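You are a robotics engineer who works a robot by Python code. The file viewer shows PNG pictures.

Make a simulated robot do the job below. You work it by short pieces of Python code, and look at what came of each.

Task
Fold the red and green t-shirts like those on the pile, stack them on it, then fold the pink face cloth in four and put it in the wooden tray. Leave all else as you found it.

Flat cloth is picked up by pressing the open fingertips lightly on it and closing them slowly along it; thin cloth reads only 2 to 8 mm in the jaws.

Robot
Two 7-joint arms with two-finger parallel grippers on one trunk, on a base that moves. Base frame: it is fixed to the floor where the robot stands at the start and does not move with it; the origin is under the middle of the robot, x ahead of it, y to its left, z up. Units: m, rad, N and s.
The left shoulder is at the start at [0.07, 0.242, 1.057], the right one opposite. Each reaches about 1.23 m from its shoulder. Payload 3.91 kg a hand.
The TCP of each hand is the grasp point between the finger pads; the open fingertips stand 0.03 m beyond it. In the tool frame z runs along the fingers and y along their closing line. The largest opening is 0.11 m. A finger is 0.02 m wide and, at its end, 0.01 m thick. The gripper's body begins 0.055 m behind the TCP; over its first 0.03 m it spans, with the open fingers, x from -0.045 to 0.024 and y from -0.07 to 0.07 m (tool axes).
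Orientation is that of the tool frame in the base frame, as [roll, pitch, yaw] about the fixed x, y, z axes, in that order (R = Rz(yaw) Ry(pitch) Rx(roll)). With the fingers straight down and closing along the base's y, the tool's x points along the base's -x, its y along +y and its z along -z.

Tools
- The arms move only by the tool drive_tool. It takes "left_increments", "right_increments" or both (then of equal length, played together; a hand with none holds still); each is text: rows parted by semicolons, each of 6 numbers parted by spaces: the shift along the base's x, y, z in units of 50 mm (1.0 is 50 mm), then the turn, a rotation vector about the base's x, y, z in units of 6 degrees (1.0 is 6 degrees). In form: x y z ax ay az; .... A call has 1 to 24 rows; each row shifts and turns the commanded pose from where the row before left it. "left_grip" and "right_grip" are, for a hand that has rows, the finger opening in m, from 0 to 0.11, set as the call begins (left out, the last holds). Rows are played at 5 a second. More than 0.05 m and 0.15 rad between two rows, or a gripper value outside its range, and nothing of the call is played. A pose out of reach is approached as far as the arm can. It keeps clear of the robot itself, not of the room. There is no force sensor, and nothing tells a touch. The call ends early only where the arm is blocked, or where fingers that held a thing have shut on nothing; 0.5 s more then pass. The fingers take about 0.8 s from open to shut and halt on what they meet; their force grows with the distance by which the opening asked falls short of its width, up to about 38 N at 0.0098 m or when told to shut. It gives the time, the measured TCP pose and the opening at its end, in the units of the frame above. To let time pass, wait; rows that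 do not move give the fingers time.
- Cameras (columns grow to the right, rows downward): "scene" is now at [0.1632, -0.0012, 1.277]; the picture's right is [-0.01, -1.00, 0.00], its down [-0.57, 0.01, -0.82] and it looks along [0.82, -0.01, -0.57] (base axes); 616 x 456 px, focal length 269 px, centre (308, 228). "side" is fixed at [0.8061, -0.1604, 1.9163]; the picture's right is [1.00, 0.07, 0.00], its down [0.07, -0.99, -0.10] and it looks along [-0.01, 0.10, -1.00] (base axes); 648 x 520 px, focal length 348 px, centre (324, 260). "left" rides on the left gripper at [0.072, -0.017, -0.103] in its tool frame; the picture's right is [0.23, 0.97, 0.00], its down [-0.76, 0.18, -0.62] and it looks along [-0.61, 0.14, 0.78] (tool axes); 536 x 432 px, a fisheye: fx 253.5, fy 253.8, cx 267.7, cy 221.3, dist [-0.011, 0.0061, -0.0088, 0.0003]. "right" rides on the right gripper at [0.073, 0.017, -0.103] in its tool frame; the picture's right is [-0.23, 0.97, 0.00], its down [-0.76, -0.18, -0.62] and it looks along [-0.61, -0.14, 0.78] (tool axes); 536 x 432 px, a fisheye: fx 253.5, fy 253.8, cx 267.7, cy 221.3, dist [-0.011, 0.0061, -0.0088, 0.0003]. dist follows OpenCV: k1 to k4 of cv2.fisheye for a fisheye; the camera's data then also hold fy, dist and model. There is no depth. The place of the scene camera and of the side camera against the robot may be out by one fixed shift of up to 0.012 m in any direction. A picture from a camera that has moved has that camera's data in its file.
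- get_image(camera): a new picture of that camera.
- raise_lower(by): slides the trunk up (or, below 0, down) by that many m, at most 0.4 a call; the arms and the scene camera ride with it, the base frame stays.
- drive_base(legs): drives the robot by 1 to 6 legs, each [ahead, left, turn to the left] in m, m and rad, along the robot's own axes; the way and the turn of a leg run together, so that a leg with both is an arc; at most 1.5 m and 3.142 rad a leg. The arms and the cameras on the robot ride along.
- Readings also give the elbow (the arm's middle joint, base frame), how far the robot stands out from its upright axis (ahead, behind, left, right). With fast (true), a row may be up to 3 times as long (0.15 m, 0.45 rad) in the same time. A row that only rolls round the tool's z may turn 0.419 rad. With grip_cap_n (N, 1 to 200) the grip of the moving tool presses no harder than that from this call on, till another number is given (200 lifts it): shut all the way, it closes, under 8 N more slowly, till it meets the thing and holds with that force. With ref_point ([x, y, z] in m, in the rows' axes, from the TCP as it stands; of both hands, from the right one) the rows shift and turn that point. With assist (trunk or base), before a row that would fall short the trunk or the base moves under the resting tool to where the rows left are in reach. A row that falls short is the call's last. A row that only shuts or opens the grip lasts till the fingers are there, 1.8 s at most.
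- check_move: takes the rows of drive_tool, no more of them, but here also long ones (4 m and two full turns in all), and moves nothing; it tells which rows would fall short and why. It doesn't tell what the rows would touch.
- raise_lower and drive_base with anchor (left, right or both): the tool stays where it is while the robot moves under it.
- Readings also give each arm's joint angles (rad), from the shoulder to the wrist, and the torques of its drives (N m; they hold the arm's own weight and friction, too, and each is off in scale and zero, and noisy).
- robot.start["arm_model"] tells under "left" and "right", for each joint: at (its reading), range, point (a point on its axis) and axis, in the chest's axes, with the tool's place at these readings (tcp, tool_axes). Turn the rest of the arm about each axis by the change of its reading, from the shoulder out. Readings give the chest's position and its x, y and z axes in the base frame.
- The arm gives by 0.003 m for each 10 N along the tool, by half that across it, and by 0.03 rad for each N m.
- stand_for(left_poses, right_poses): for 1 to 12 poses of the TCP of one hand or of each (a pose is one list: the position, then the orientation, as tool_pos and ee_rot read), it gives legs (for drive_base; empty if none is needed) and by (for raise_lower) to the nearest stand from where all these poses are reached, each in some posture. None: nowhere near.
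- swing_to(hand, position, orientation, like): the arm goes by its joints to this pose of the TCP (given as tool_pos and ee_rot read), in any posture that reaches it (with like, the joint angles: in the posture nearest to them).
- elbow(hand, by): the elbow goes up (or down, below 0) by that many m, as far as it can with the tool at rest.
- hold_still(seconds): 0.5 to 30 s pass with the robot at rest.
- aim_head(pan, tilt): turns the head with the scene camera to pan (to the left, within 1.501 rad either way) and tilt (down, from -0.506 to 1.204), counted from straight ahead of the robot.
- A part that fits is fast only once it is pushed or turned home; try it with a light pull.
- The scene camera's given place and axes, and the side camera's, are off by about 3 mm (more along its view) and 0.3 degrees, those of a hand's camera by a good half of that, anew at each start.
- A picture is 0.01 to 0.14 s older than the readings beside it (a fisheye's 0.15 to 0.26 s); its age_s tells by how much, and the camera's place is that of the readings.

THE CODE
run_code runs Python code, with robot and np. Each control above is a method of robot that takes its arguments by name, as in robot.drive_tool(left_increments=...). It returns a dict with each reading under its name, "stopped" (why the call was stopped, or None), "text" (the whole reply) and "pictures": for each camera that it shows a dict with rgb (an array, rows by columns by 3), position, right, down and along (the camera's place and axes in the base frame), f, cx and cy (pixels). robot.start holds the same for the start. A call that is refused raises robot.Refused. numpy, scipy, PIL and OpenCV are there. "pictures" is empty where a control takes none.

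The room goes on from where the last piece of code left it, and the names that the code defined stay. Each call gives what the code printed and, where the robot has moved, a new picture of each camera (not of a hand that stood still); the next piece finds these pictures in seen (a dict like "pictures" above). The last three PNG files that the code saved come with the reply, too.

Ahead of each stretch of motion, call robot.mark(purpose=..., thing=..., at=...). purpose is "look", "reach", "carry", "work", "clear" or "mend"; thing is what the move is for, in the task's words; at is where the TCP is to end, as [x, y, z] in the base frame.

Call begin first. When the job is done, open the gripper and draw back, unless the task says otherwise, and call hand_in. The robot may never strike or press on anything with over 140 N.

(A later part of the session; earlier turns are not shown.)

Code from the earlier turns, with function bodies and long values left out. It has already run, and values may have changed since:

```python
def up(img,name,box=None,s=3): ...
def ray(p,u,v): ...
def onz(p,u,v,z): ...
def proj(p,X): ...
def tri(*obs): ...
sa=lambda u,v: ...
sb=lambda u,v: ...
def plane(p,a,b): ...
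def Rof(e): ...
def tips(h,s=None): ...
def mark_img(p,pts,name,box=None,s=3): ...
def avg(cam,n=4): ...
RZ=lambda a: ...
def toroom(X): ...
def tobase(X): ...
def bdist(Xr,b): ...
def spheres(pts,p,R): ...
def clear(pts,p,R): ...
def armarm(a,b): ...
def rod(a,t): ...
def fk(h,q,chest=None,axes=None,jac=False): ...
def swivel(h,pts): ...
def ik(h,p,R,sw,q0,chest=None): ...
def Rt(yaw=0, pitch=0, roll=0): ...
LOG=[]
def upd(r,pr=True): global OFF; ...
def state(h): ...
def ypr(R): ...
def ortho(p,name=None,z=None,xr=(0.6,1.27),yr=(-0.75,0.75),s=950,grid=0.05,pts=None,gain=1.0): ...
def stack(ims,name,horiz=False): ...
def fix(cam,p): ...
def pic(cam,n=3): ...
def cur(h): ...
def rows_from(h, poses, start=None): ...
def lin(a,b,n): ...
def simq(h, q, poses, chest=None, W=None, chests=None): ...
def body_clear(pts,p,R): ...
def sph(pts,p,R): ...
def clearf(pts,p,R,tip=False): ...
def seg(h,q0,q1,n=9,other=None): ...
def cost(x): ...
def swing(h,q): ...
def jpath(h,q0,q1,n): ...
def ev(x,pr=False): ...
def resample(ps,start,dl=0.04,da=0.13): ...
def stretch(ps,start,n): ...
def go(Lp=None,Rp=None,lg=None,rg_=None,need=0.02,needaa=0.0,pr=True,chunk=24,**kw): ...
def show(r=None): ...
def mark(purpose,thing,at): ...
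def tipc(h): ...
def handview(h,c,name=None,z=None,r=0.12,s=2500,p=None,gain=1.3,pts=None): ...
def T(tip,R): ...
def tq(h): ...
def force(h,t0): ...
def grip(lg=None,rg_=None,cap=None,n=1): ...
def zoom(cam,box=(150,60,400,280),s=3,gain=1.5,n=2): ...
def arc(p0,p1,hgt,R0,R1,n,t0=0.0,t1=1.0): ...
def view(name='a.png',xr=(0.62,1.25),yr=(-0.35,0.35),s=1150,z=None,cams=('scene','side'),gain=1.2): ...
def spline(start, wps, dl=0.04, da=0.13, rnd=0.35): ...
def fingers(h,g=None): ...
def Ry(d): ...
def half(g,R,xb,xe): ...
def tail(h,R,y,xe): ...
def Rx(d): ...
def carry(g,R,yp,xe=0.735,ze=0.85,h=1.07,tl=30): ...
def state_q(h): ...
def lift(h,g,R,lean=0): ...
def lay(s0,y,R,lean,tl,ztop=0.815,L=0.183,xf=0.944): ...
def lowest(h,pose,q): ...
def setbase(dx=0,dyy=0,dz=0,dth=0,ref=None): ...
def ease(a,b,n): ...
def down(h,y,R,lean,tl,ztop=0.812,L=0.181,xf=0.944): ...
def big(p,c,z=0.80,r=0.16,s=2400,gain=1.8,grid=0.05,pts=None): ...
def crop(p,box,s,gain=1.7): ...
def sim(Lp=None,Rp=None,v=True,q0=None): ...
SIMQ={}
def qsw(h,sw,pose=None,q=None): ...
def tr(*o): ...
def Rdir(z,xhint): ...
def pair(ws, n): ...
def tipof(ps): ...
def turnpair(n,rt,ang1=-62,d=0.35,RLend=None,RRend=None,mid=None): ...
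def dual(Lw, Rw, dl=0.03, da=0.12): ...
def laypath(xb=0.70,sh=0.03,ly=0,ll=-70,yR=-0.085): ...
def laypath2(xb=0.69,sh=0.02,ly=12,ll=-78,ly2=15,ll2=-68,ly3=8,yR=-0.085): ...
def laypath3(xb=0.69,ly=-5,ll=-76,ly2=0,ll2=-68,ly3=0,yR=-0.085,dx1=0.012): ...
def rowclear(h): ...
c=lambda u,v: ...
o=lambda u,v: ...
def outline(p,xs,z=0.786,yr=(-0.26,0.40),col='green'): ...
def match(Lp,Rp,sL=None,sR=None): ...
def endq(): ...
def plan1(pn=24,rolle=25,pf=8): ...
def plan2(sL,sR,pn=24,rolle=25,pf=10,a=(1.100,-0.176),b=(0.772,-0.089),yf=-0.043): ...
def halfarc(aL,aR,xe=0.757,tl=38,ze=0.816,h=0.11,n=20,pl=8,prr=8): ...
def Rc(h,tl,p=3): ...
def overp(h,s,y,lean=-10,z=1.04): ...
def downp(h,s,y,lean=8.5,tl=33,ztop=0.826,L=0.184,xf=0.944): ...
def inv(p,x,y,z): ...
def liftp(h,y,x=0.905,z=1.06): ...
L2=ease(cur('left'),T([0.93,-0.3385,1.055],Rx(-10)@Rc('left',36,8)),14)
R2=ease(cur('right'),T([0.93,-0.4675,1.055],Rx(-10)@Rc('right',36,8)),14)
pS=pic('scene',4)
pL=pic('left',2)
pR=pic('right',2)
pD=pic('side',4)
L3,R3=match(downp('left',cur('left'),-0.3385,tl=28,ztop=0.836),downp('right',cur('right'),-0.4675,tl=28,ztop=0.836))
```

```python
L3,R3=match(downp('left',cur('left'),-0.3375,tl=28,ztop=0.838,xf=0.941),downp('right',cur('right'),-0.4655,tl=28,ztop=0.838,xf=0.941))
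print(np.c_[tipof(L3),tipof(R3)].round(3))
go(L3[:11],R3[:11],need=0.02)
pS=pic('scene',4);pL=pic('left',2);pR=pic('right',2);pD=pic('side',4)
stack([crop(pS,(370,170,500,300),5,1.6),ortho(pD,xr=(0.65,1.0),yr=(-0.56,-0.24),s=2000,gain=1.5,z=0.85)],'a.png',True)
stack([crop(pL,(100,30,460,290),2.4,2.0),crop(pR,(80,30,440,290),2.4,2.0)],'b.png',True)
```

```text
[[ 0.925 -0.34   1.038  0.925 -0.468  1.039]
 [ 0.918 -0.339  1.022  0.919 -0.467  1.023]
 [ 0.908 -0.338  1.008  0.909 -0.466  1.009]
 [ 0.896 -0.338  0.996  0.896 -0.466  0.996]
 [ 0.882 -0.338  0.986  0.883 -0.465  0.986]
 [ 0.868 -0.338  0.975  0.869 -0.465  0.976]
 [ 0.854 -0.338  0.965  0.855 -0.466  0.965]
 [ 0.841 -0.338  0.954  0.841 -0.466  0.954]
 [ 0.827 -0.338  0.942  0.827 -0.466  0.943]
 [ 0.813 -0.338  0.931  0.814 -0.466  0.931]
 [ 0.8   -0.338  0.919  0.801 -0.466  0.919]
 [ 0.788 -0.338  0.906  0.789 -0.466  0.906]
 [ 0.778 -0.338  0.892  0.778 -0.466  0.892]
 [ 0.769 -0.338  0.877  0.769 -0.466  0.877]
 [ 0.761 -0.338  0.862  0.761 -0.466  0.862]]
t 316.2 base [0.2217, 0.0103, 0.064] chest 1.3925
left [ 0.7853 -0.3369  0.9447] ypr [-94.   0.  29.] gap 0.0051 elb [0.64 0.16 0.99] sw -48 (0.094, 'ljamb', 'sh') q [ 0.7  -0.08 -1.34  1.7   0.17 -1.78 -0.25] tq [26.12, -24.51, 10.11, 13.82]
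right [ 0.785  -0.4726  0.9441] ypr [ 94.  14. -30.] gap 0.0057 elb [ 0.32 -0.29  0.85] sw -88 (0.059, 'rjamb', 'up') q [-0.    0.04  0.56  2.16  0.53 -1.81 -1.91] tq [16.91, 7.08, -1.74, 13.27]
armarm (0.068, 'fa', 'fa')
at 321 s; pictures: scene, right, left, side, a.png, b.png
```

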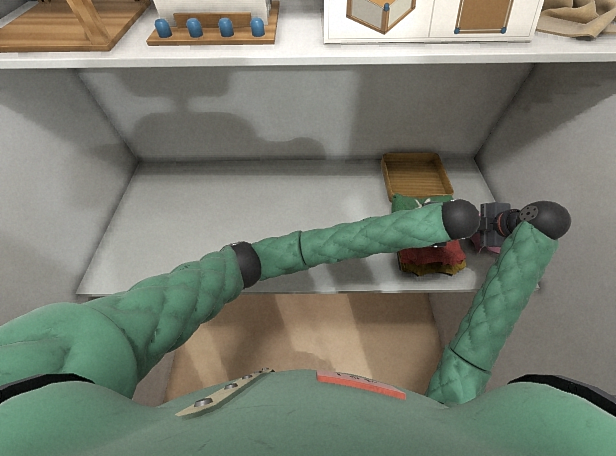

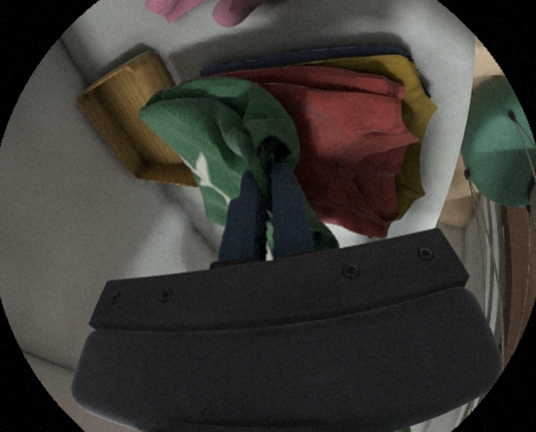

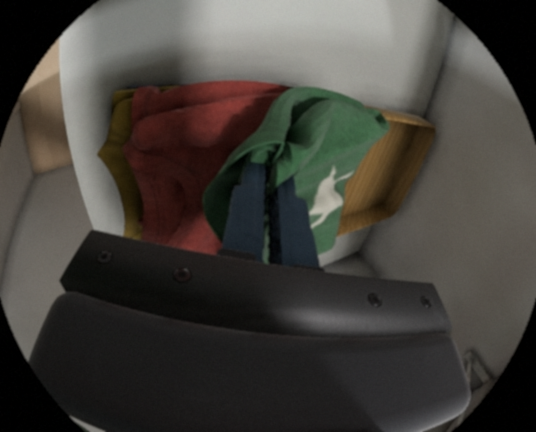

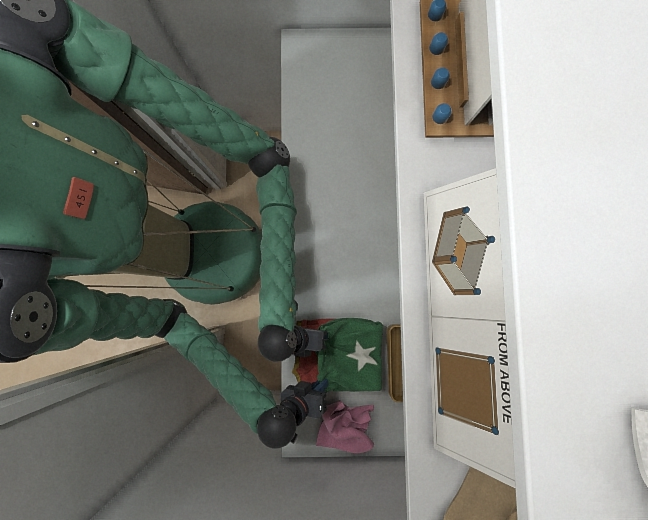

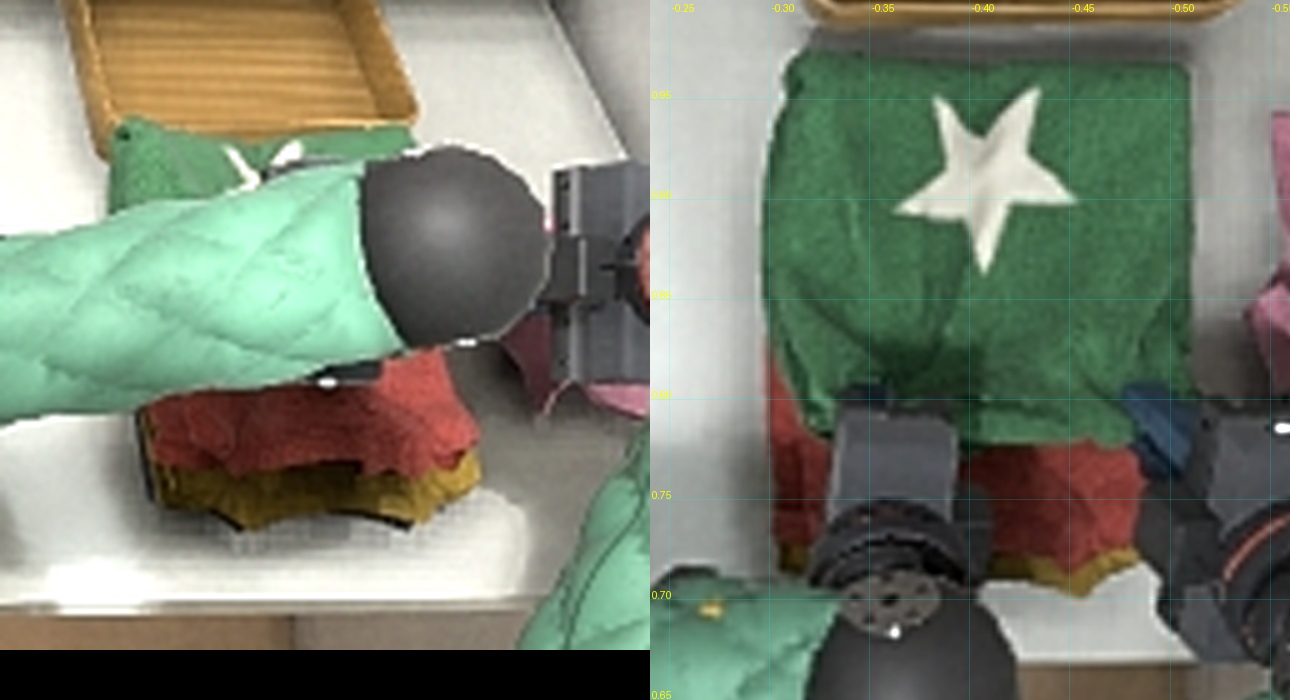

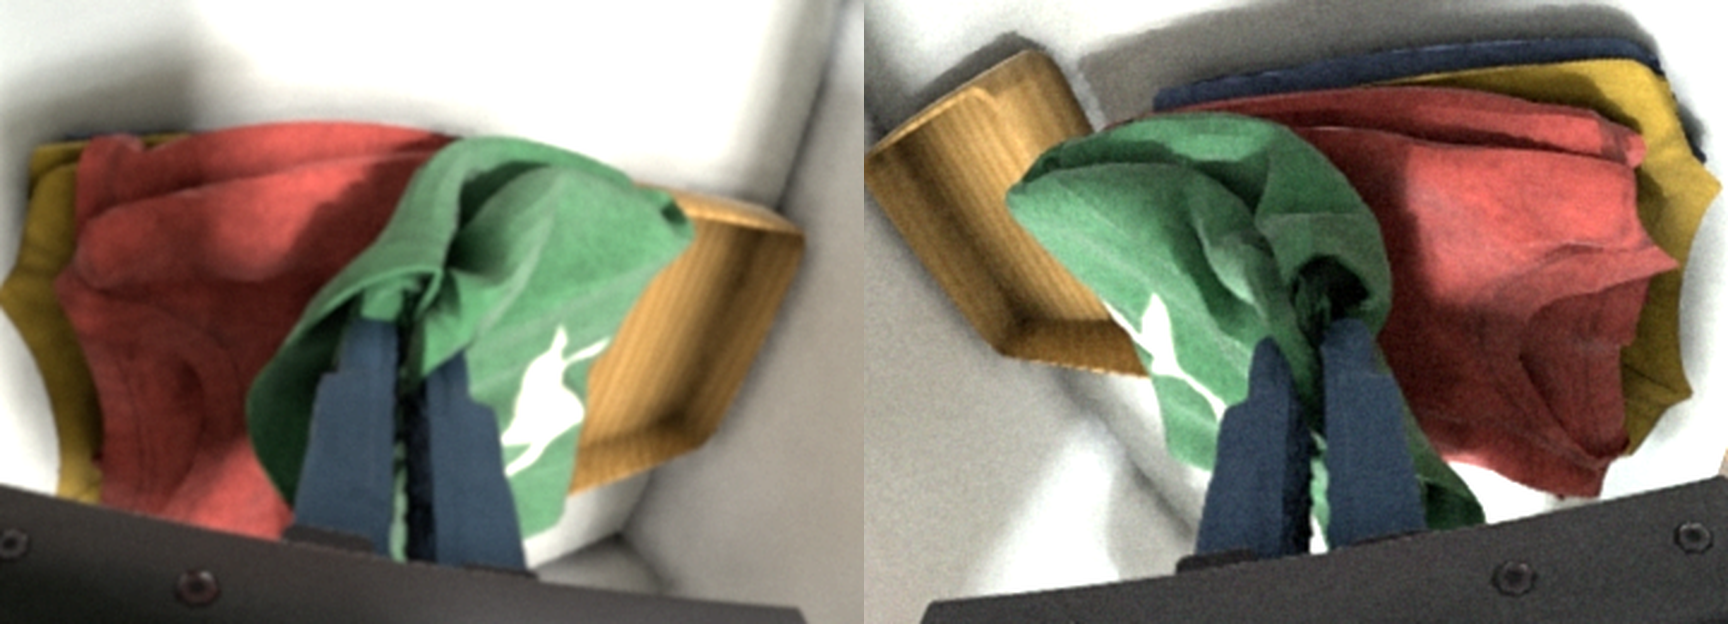

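```python
def Rl(h,a,l): return Rx(l)@Ry(a)@Rt(-90 if h=='left' else 90,8)
L4=spline(cur('left'),[T([0.778,-0.3375,0.922],Rl('left',28,8.5)),T([0.766,-0.3375,0.895],Rl('left',28,8.5))],dl=0.009)
R4=spline(cur('right'),[T([0.780,-0.4655,0.922],Rl('right',28,8.5)),T([0.768,-0.4655,0.895],Rl('right',28,8.5))],dl=0.009)
L4,R4=match(L4,R4);sim(L4,R4)
go(L4,R4,need=0.02)
pS=pic('scene',4);pL=pic('left',2);pR=pic('right',2);pD=pic('side',4)
stack([crop(pS,(370,170,500,300),5,1.6),ortho(pD,xr=(0.65,1.0),yr=(-0.56,-0.24),s=2000,gain=1.5,z=0.85)],'a.png',True)
stack([crop(pL,(100,30,460,290),2.4,2.0),crop(pR,(80,30,440,290),2.4,2.0)],'b.png',True)
```

```text
left n 6 clear (0.092, 'pile', 'hand', 5) body 0.04 err 0.000 lim q6 0.17 q [ 0.66 -0.09 -1.37  1.71  0.17 -1.81 -0.23] elb [0.62 0.15 0.98] sw -49
right n 6 clear (0.051, 'rjamb', 'up', 4) body 0.06 err 0.000 lim q6 0.16 q [-0.06  0.02  0.6   2.17  0.57 -1.81 -1.93] elb [ 0.29 -0.29  0.85] sw -87
armarm (0.066, 'fa', 'fa', 5)
t 322.6 base [0.2217, 0.0104, 0.064] chest 1.3925
left [ 0.7522 -0.3367  0.9215] ypr [-94.  -1.  28.] gap 0.0051 elb [0.62 0.15 0.98] sw -49 (0.092, 'pile', 'hand') q [ 0.66 -0.08 -1.38  1.71  0.16 -1.81 -0.22] tq [23.65, -26.44, 9.91, 14.02]
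right [ 0.7546 -0.4734  0.9203] ypr [ 94.  16. -29.] gap 0.0057 elb [ 0.25 -0.33  0.86] sw -79 (-0.005, 'rjamb', 'up') q [-0.12  0.12  0.53  2.17  0.65 -1.73 -1.83] tq [10.78, 10.58, 0.98, 13.09]
armarm (0.07, 'hand', 'hand')
at 323 s; pictures: scene, right, left, side, a.png, b.png
```

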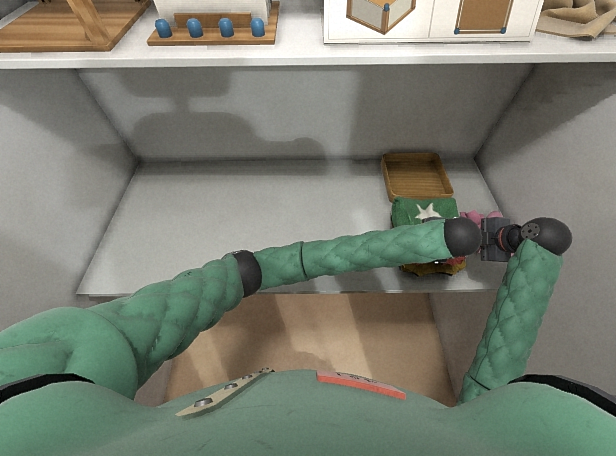

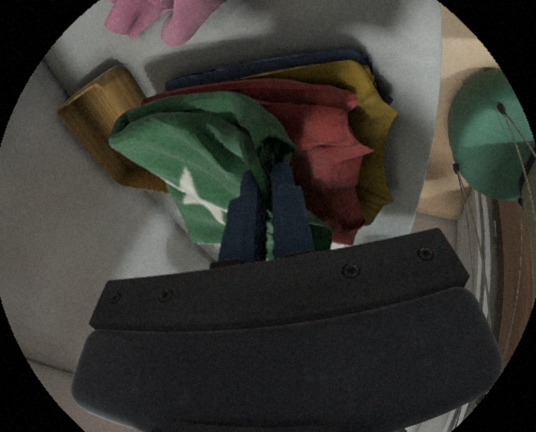

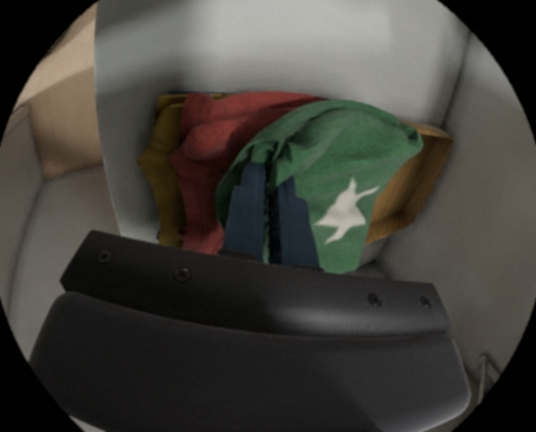

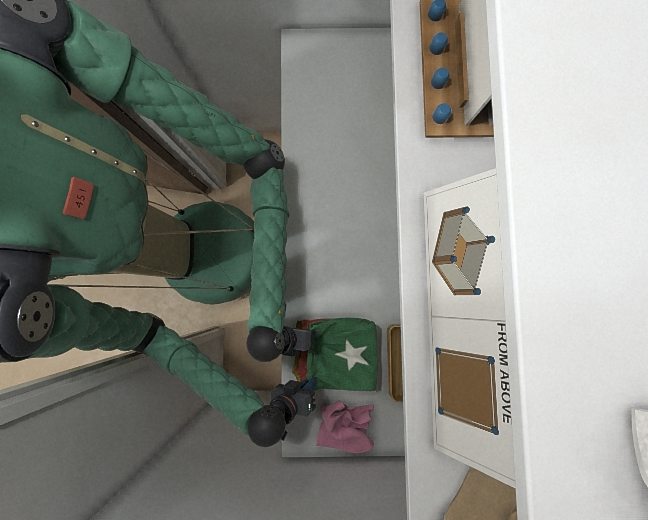

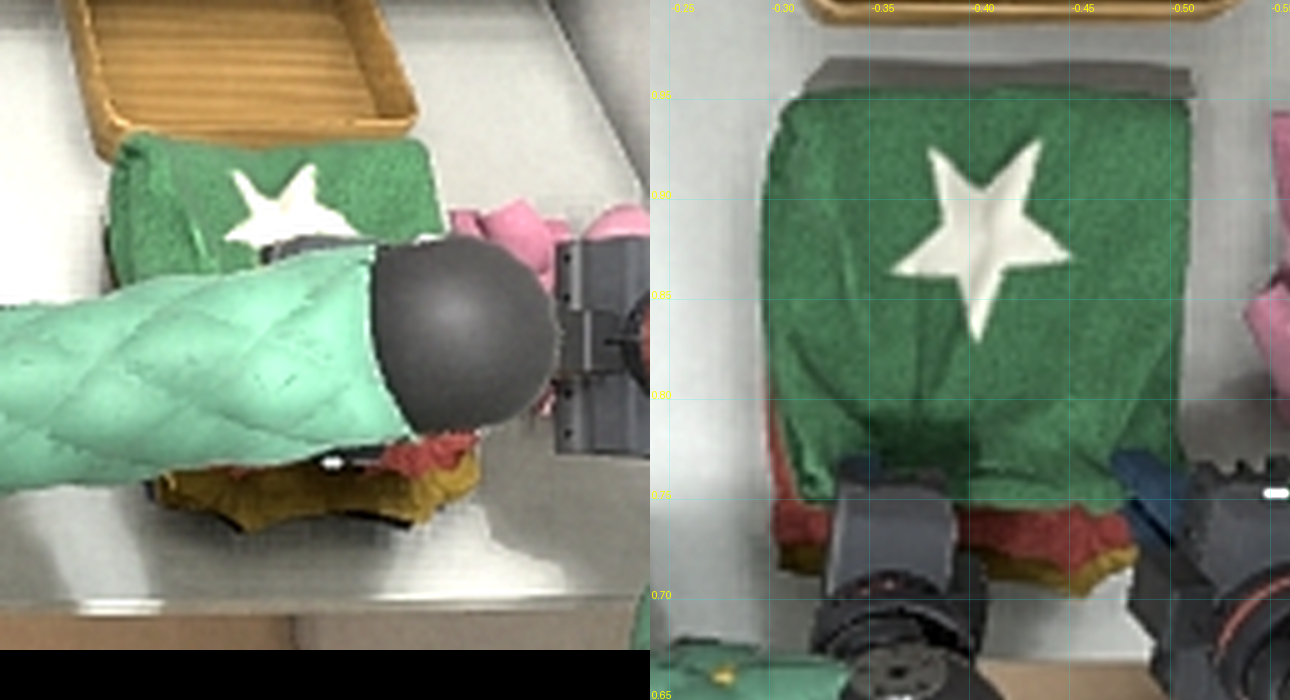

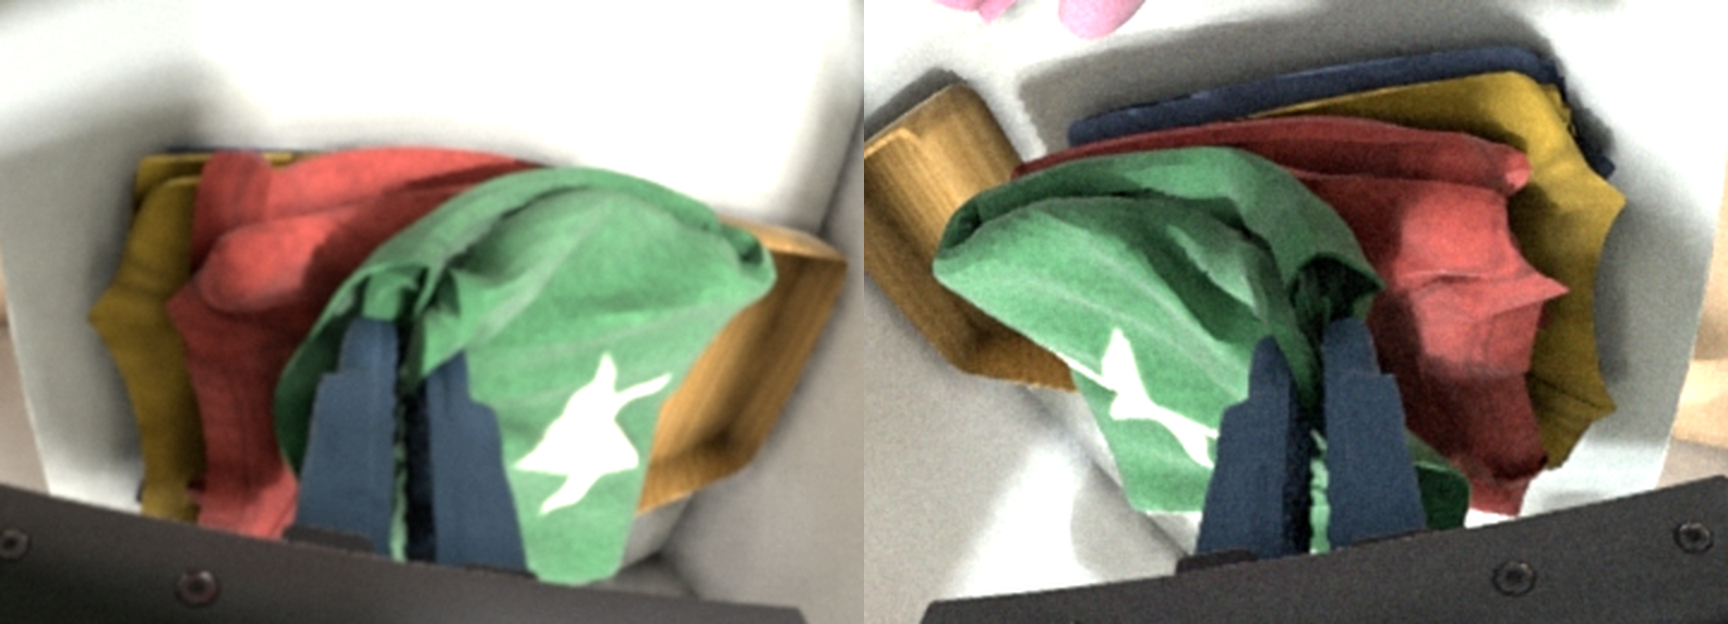

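```python
for L in LOG:
    if L['time_s'] in(121.1,124.0,129.7,132.0,316.2,322.6): print(L['time_s'],toroom(L['right_elbow']).round(3),L['right_joint torques'])
mark('mend','green t-shirt',cur('right')[0])
upd(robot.elbow(hand='right',by=-0.03))
```

```text
121.1 [ 0.296 -0.307  0.854] [15.71, 7.93, -0.98, 14.61, 0.16, 0.72, 0.4]
124.0 [ 0.231 -0.278  0.854] [9.2, 6.72, -0.7, 13.61, 0.06, 0.24, 0.45]
129.7 [ 0.223 -0.276  0.855] [7.91, 4.9, -0.3, 13.35, -0.23, 0.1, 0.44]
132.0 [ 0.236 -0.287  0.855] [9.98, 5.7, -0.34, 13.82, 0.33, 0.52, 0.39]
316.2 [ 0.317 -0.292  0.854] [16.91, 7.08, -1.74, 13.27, 0.08, 0.47, 0.37]
322.6 [ 0.254 -0.334  0.859] [10.78, 10.58, 0.98, 13.09, 0.16, 0.65, 0.4]
t 323.9 base [0.2216, 0.0103, 0.064] chest 1.3921
left [ 0.7518 -0.3374  0.9217] ypr [-94.  -1.  28.] gap 0.0051 elb [0.62 0.15 0.98] sw -49 (0.092, 'pile', 'hand') q [ 0.66 -0.08 -1.37  1.71  0.16 -1.81 -0.22] tq [23.93, -25.08, 10.04, 13.69]
right [ 0.7542 -0.4743  0.9203] ypr [ 94.  16. -29.] gap 0.0057 elb [ 0.28 -0.29  0.85] sw -86 (0.047, 'rjamb', 'up') q [-0.06  0.03  0.59  2.17  0.58 -1.8  -1.93] tq [13.74, 7.6, -1.11, 14.26]
armarm (0.067, 'fa', 'fa')
at 324 s; pictures: scene, side
```

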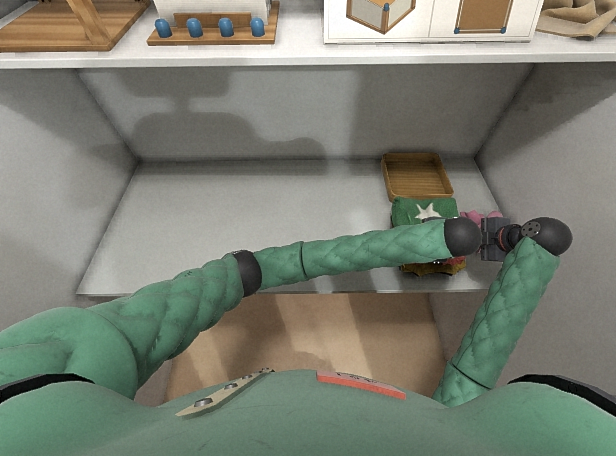

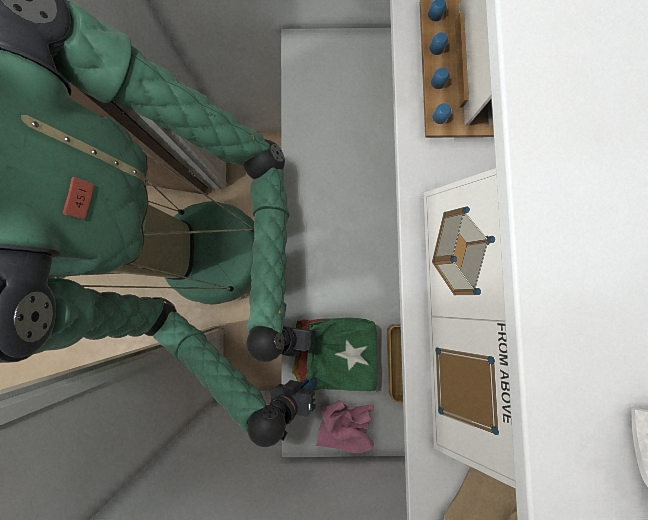

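```python
mark('carry','green t-shirt',[0.74,-0.40,0.885])
L4=spline(cur('left'),[T([0.758,-0.3375,0.884],Rl('left',30,8)),T([0.753,-0.3375,0.863],Rl('left',30,8))],dl=0.01)
R4=spline(cur('right'),[T([0.760,-0.4655,0.884],Rl('right',30,8)),T([0.755,-0.4655,0.863],Rl('right',30,8))],dl=0.01)
L4,R4=match(L4,R4);sim(L4,R4);print([round(float(k[0][5]),2) for k in SIMQ['right']],rowclear('right'))
go(L4,R4,need=0.02)
pS=pic('scene',4);pL=pic('left',2);pR=pic('right',2);pD=pic('side',4)
stack([crop(pS,(370,170,500,300),5,1.6),ortho(pD,xr=(0.65,1.0),yr=(-0.56,-0.24),s=2000,gain=1.5,z=0.85)],'a.png',True)
stack([crop(pL,(100,30,460,290),2.4,2.0),crop(pR,(80,30,440,290),2.4,2.0)],'b.png',True)
```

```text
left n 4 clear (0.061, 'pile', 'hand', 3) body 0.03 err 0.000 lim q6 0.21 q [ 0.64 -0.07 -1.41  1.7   0.12 -1.76 -0.2 ] elb [0.61 0.16 0.97] sw -49
right n 4 clear (0.049, 'rjamb', 'up', 0) body 0.05 err 0.000 lim q6 0.23 q [-0.12 -0.    0.6   2.15  0.58 -1.71 -1.98] elb [ 0.25 -0.27  0.85] sw -86
armarm (0.062, 'fa', 'fa', 3)
[-1.77, -1.75, -1.73, -1.71] [0.049, 0.053, 0.052, 0.052]
t 326.7 base [0.2217, 0.0103, 0.064] chest 1.3926
left [ 0.7381 -0.3368  0.8902] ypr [-94.  -1.  29.] gap 0.0051 elb [0.62 0.16 0.97] sw -49 (0.063, 'pile', 'hand') q [ 0.64 -0.07 -1.42  1.69  0.12 -1.77 -0.19] tq [22.2, -25.61, 9.25, 13.81]
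right [ 0.7398 -0.4722  0.8877] ypr [ 94.  15. -31.] gap 0.0057 elb [ 0.25 -0.27  0.85] sw -86 (0.053, 'rjamb', 'fa') q [-0.12 -0.    0.6   2.15  0.58 -1.7  -1.98] tq [11.21, 5.46, -1.43, 14.56]
armarm (0.062, 'fa', 'fa')
at 334 s; pictures: scene, right, left, side, a.png, b.png
```

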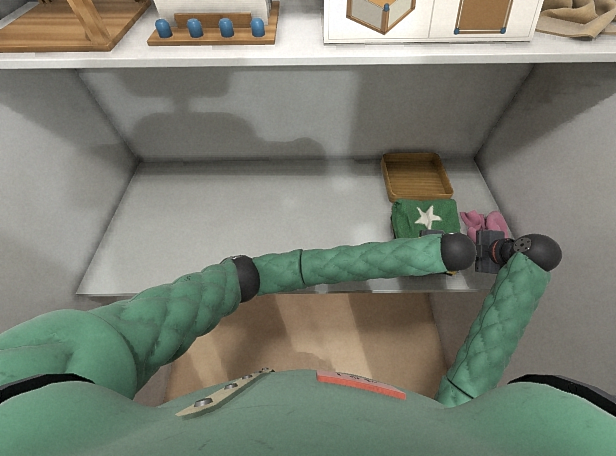

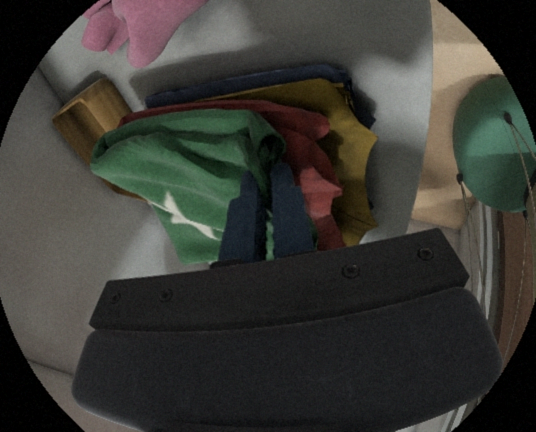

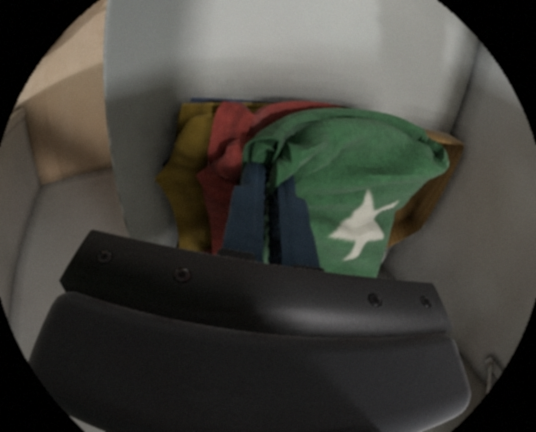

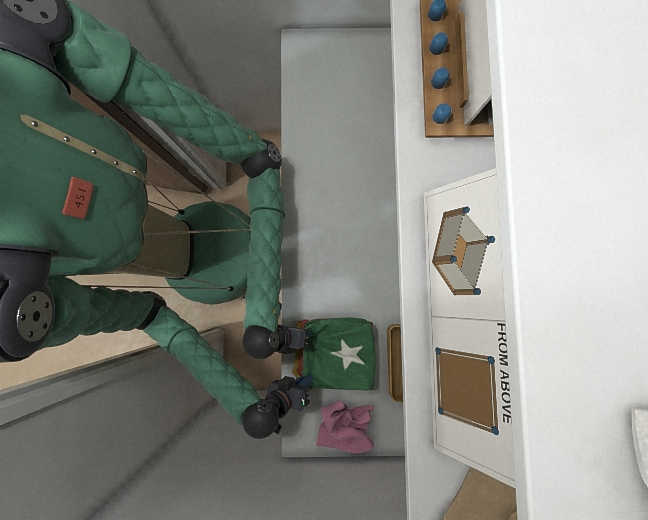

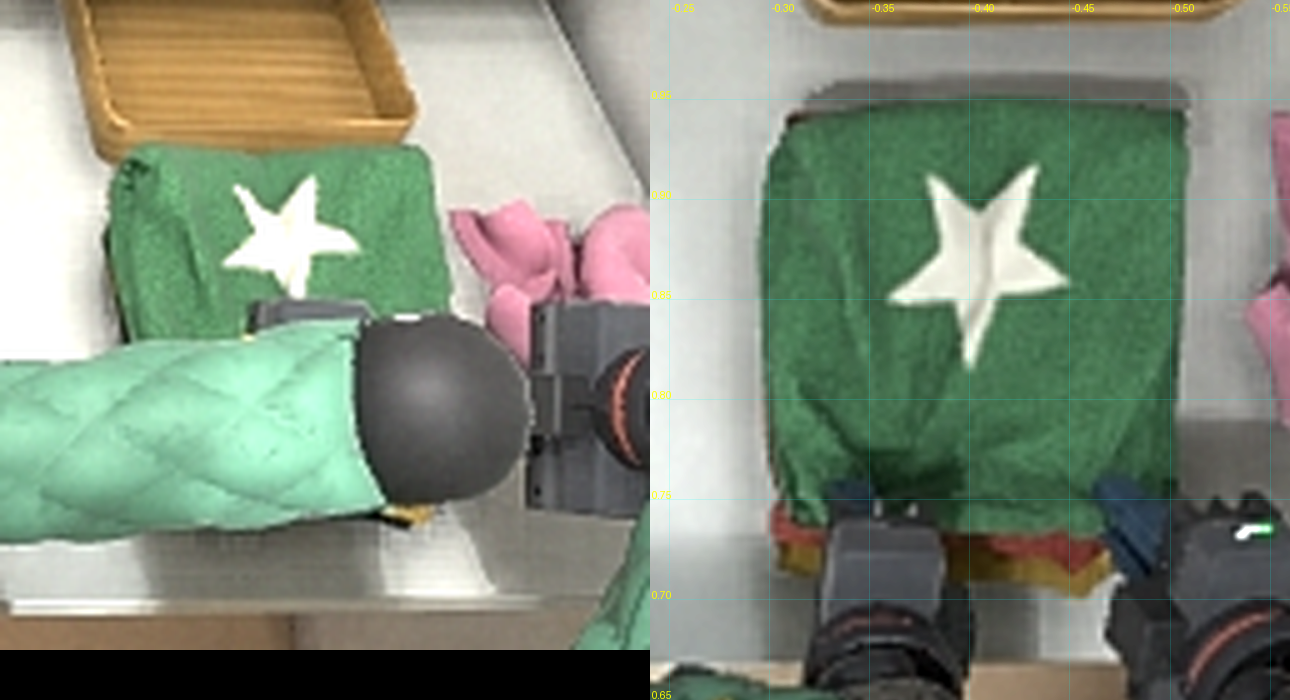

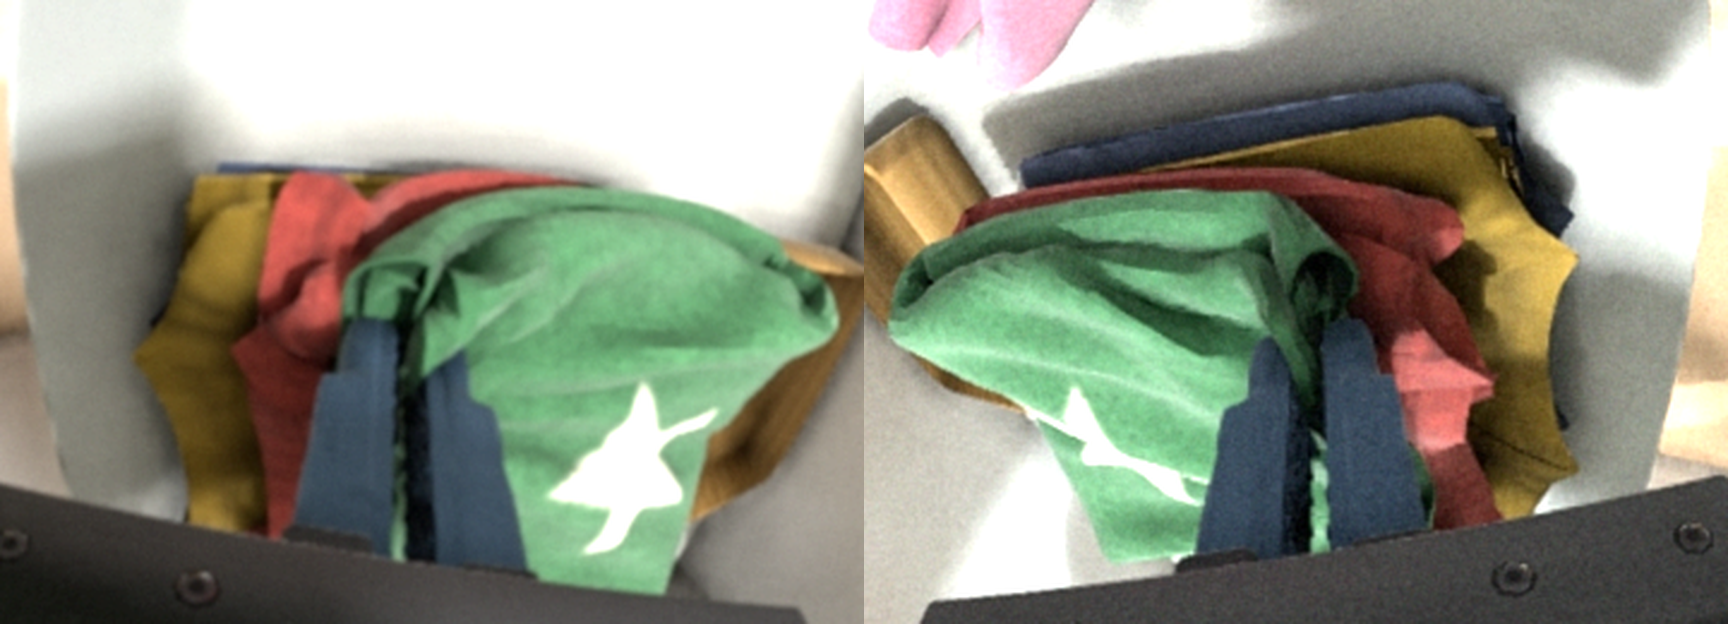

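```python
mark('clear','green t-shirt',[0.72,-0.40,0.93])
grip(0.042,0.042)
pS=pic('scene',4);pL=pic('left',2);pR=pic('right',2);pD=pic('side',4)
stack([crop(pL,(140,70,400,290),3.3,2.2),crop(pR,(140,70,400,290),3.3,2.2)],'b.png',True)
ortho(pD,xr=(0.65,1.0),yr=(-0.56,-0.24),s=2400,gain=1.5,z=0.85).save('a.png')
```

```text
t 336.2 gaps 0.042 0.0418 None
at 343 s; pictures: scene, right, left, side, b.png, a.png
```

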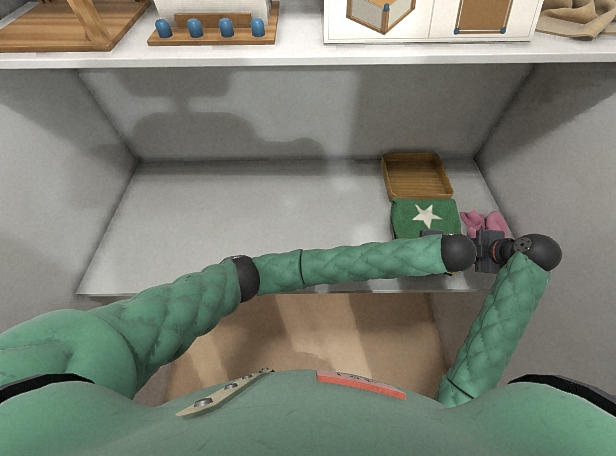

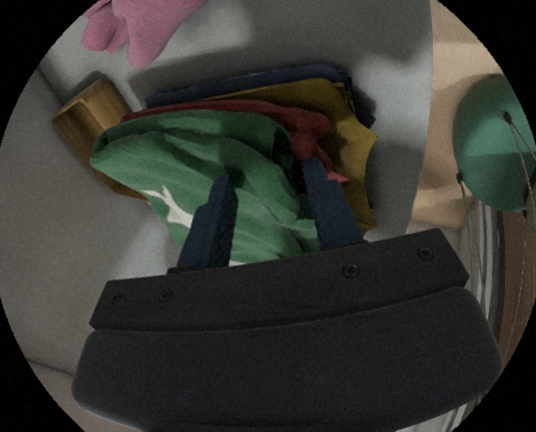

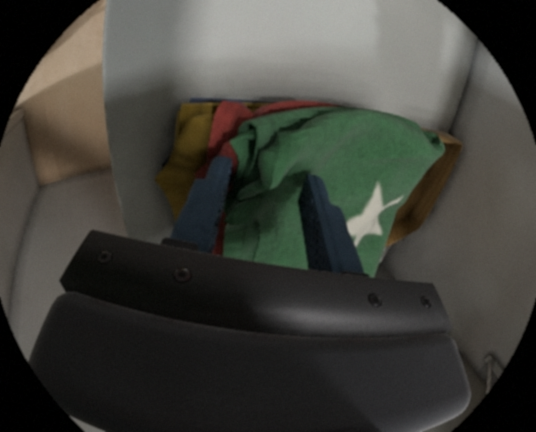

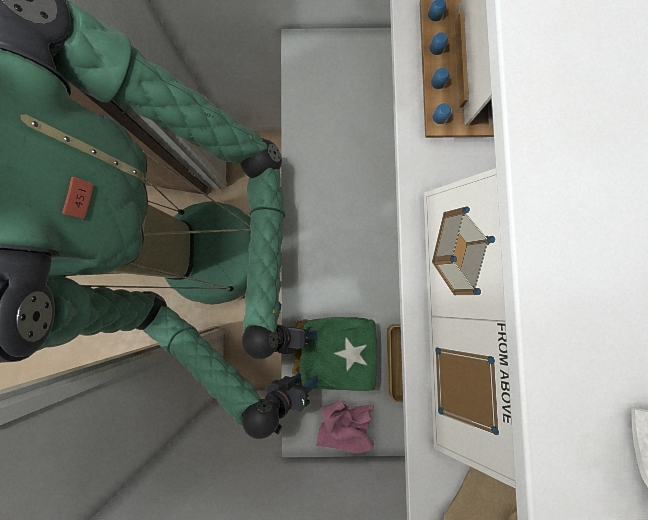

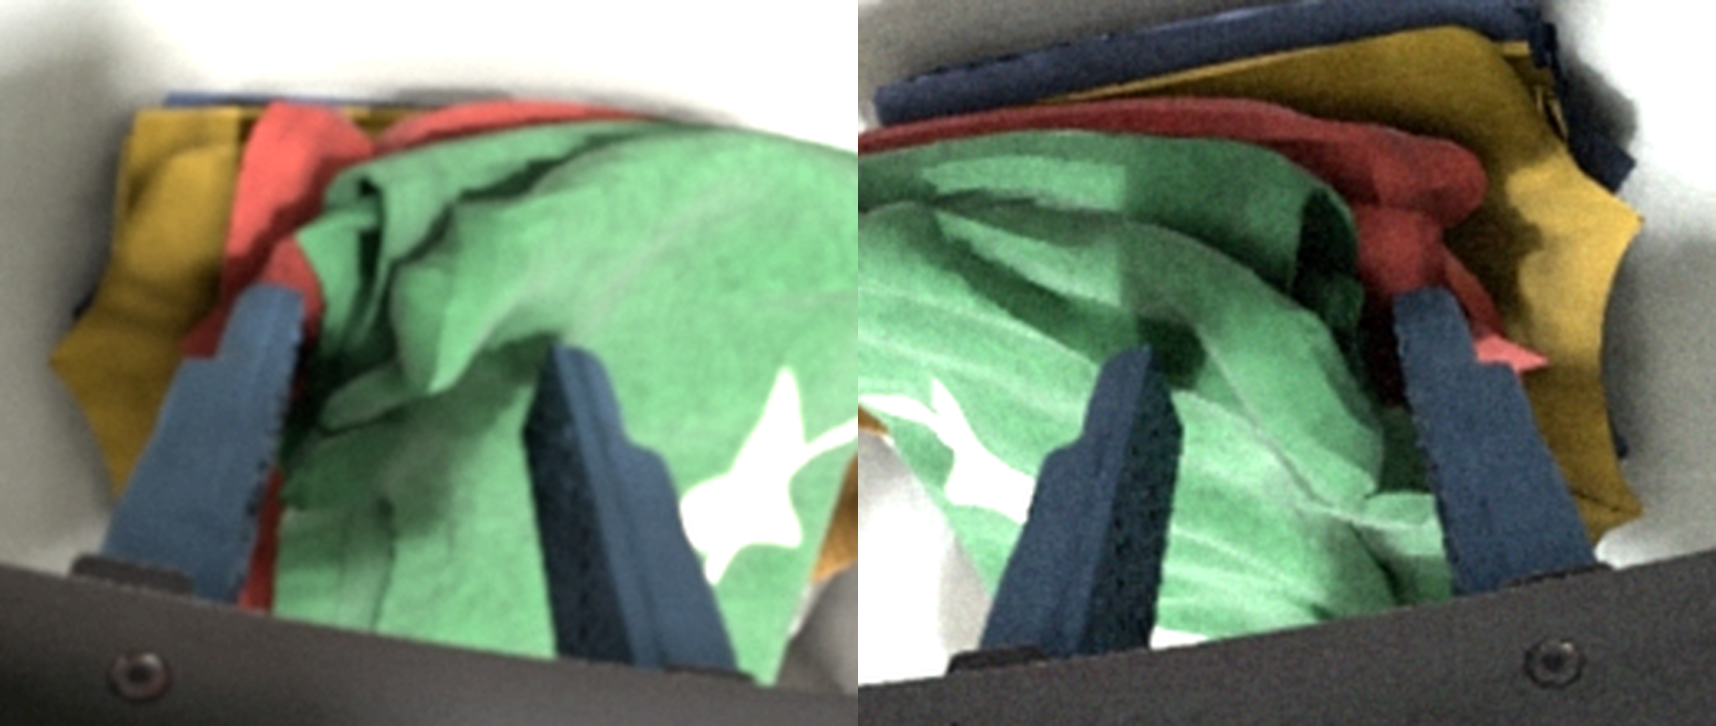

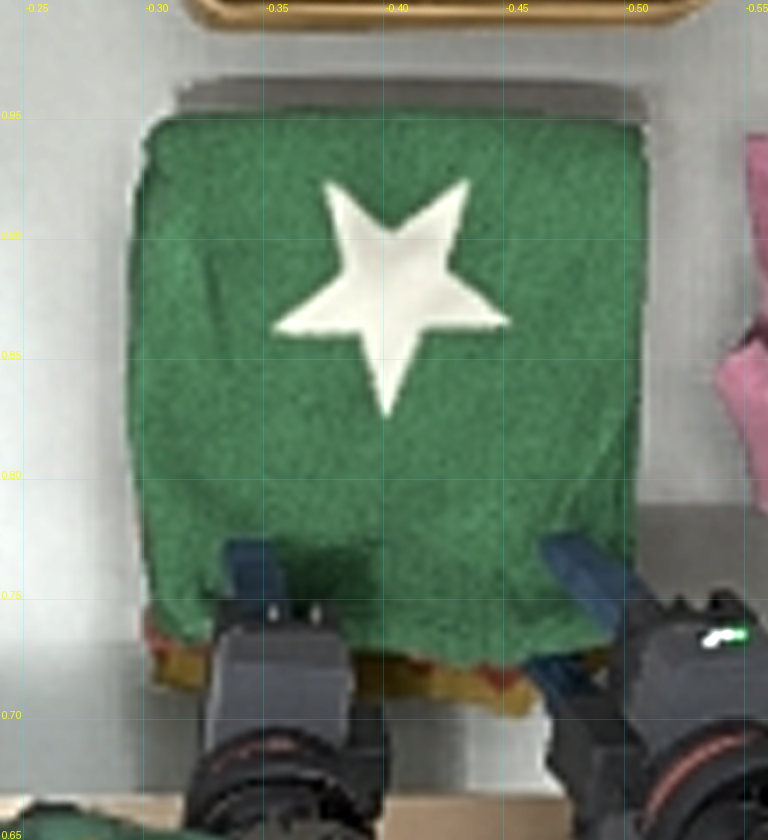

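```python
Lp=spline(cur('left'),[T([0.738,-0.335,0.863],Rl('left',20,6)),T([0.712,-0.333,0.860],Rl('left',14,3)),T([0.695,-0.33,0.868],Rl('left',14,0)),T([0.70,-0.29,0.93],Rl('left',20,-8)),T([0.80,-0.10,0.96],Rl('left',15,-12))],dl=0.02)
Rp=spline(cur('right'),[T([0.737,-0.470,0.878],Rl('right',32,8)),T([0.735,-0.472,0.91],Rl('right',35,8)),T([0.79,-0.49,0.945],Rl('right',36,3)),T([0.84,-0.52,0.95],Rl('right',34,-3))],dl=0.02)
Lp,Rp=match(Lp,Rp);sim(Lp,Rp);print([round(float(k[0][5]),2) for k in SIMQ['right']],rowclear('right'));print([round(float(k[0][5]),2) for k in SIMQ['left']])
print(np.c_[tipof(Lp),tipof(Rp)].round(3))
```

```text
left n 18 clear (0.072, 'pile', 'hand', 0) body 0.01 err 0.000 lim q6 0.22 q [ 0.54  0.37 -0.98  2.13  0.61 -1.62 -0.34] elb [0.57 0.4  0.97] sw -48
right n 18 clear (0.037, 'rjamb', 'up', 12) body 0.05 err 0.000 lim q6 0.28 q [ 0.04  0.14  0.54  2.12  0.47 -1.72 -1.96] elb [ 0.34 -0.35  0.86] sw -84
armarm (0.072, 'hand', 'hand', 0)
[-1.71, -1.71, -1.72, -1.72, -1.72, -1.72, -1.73, -1.73, -1.73, -1.73, -1.73, -1.73, -1.73, -1.73, -1.73, -1.73, -1.73, -1.72] [0.05, 0.049, 0.048, 0.048, 0.047, 0.047, 0.047, 0.046, 0.043, 0.041, 0.039, 0.038, 0.037, 0.037, 0.038, 0.04, 0.043, 0.045]
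[-1.78, -1.79, -1.78, -1.76, -1.75, -1.74, -1.73, -1.72, -1.72, -1.71, -1.7, -1.69, -1.68, -1.67, -1.66, -1.65, -1.63, -1.62]
[[ 0.742 -0.336  0.863  0.748 -0.467  0.869]
 [ 0.723 -0.334  0.861  0.741 -0.469  0.876]
 [ 0.703 -0.331  0.864  0.739 -0.47   0.885]
 [ 0.697 -0.323  0.879  0.736 -0.471  0.894]
 [ 0.697 -0.312  0.896  0.74  -0.473  0.903]
 [ 0.7   -0.3    0.91   0.743 -0.474  0.912]
 [ 0.706 -0.285  0.92   0.75  -0.477  0.918]
 [ 0.713 -0.269  0.927  0.757 -0.479  0.924]
 [ 0.721 -0.252  0.933  0.765 -0.482  0.929]
 [ 0.729 -0.235  0.937  0.773 -0.485  0.934]
 [ 0.738 -0.218  0.94   0.782 -0.488  0.938]
 [ 0.747 -0.201  0.944  0.79  -0.492  0.941]
 [ 0.756 -0.185  0.947  0.798 -0.496  0.944]
 [ 0.764 -0.168  0.949  0.807 -0.5    0.946]
 [ 0.773 -0.151  0.952  0.815 -0.505  0.947]
 [ 0.782 -0.134  0.955  0.823 -0.51   0.948]
 [ 0.791 -0.117  0.957  0.832 -0.515  0.949]
 [ 0.8   -0.1    0.96   0.84  -0.52   0.95 ]]
at 343 s; pictures: none, as the robot has not moved
```

```python
go(Lp,Rp,need=0.02)
pS=pic('scene',4);pL=pic('left',2);pR=pic('right',2);pD=pic('side',4)
stack([crop(pS,(370,170,540,300),5,1.5),ortho(pD,xr=(0.65,1.0),yr=(-0.72,-0.24),s=1850,gain=1.5,z=0.85)],'a.png',True)
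stack([crop(pL,(60,100,360,320),2.8,1.8),crop(pR,(140,0,500,260),2.4,2.0)],'b.png',True)
```

```text
t 352.5 base [0.2217, 0.0103, 0.064] chest 1.3915
left [ 0.7932 -0.0892  0.9874] ypr [-92.  20.  16.] gap 0.042 elb [0.57 0.4  0.96] sw -48 (0.091, 'ljamb', 'sh') q [ 0.55  0.38 -0.98  2.14  0.6  -1.62 -0.34] tq [24.06, -0.08, 8.74, 13.03]
right [ 0.8239 -0.5235  0.9746] ypr [ 94.   4. -34.] gap 0.0418 elb [ 0.34 -0.34  0.86] sw -84 (0.046, 'rjamb', 'up') q [ 0.04  0.14  0.55  2.12  0.47 -1.71 -1.96] tq [19.28, 11.4, -0.15, 14.07]
armarm (0.335, 'hand', 'fa')
at 352 s; pictures: scene, right, left, side, a.png, b.png
```

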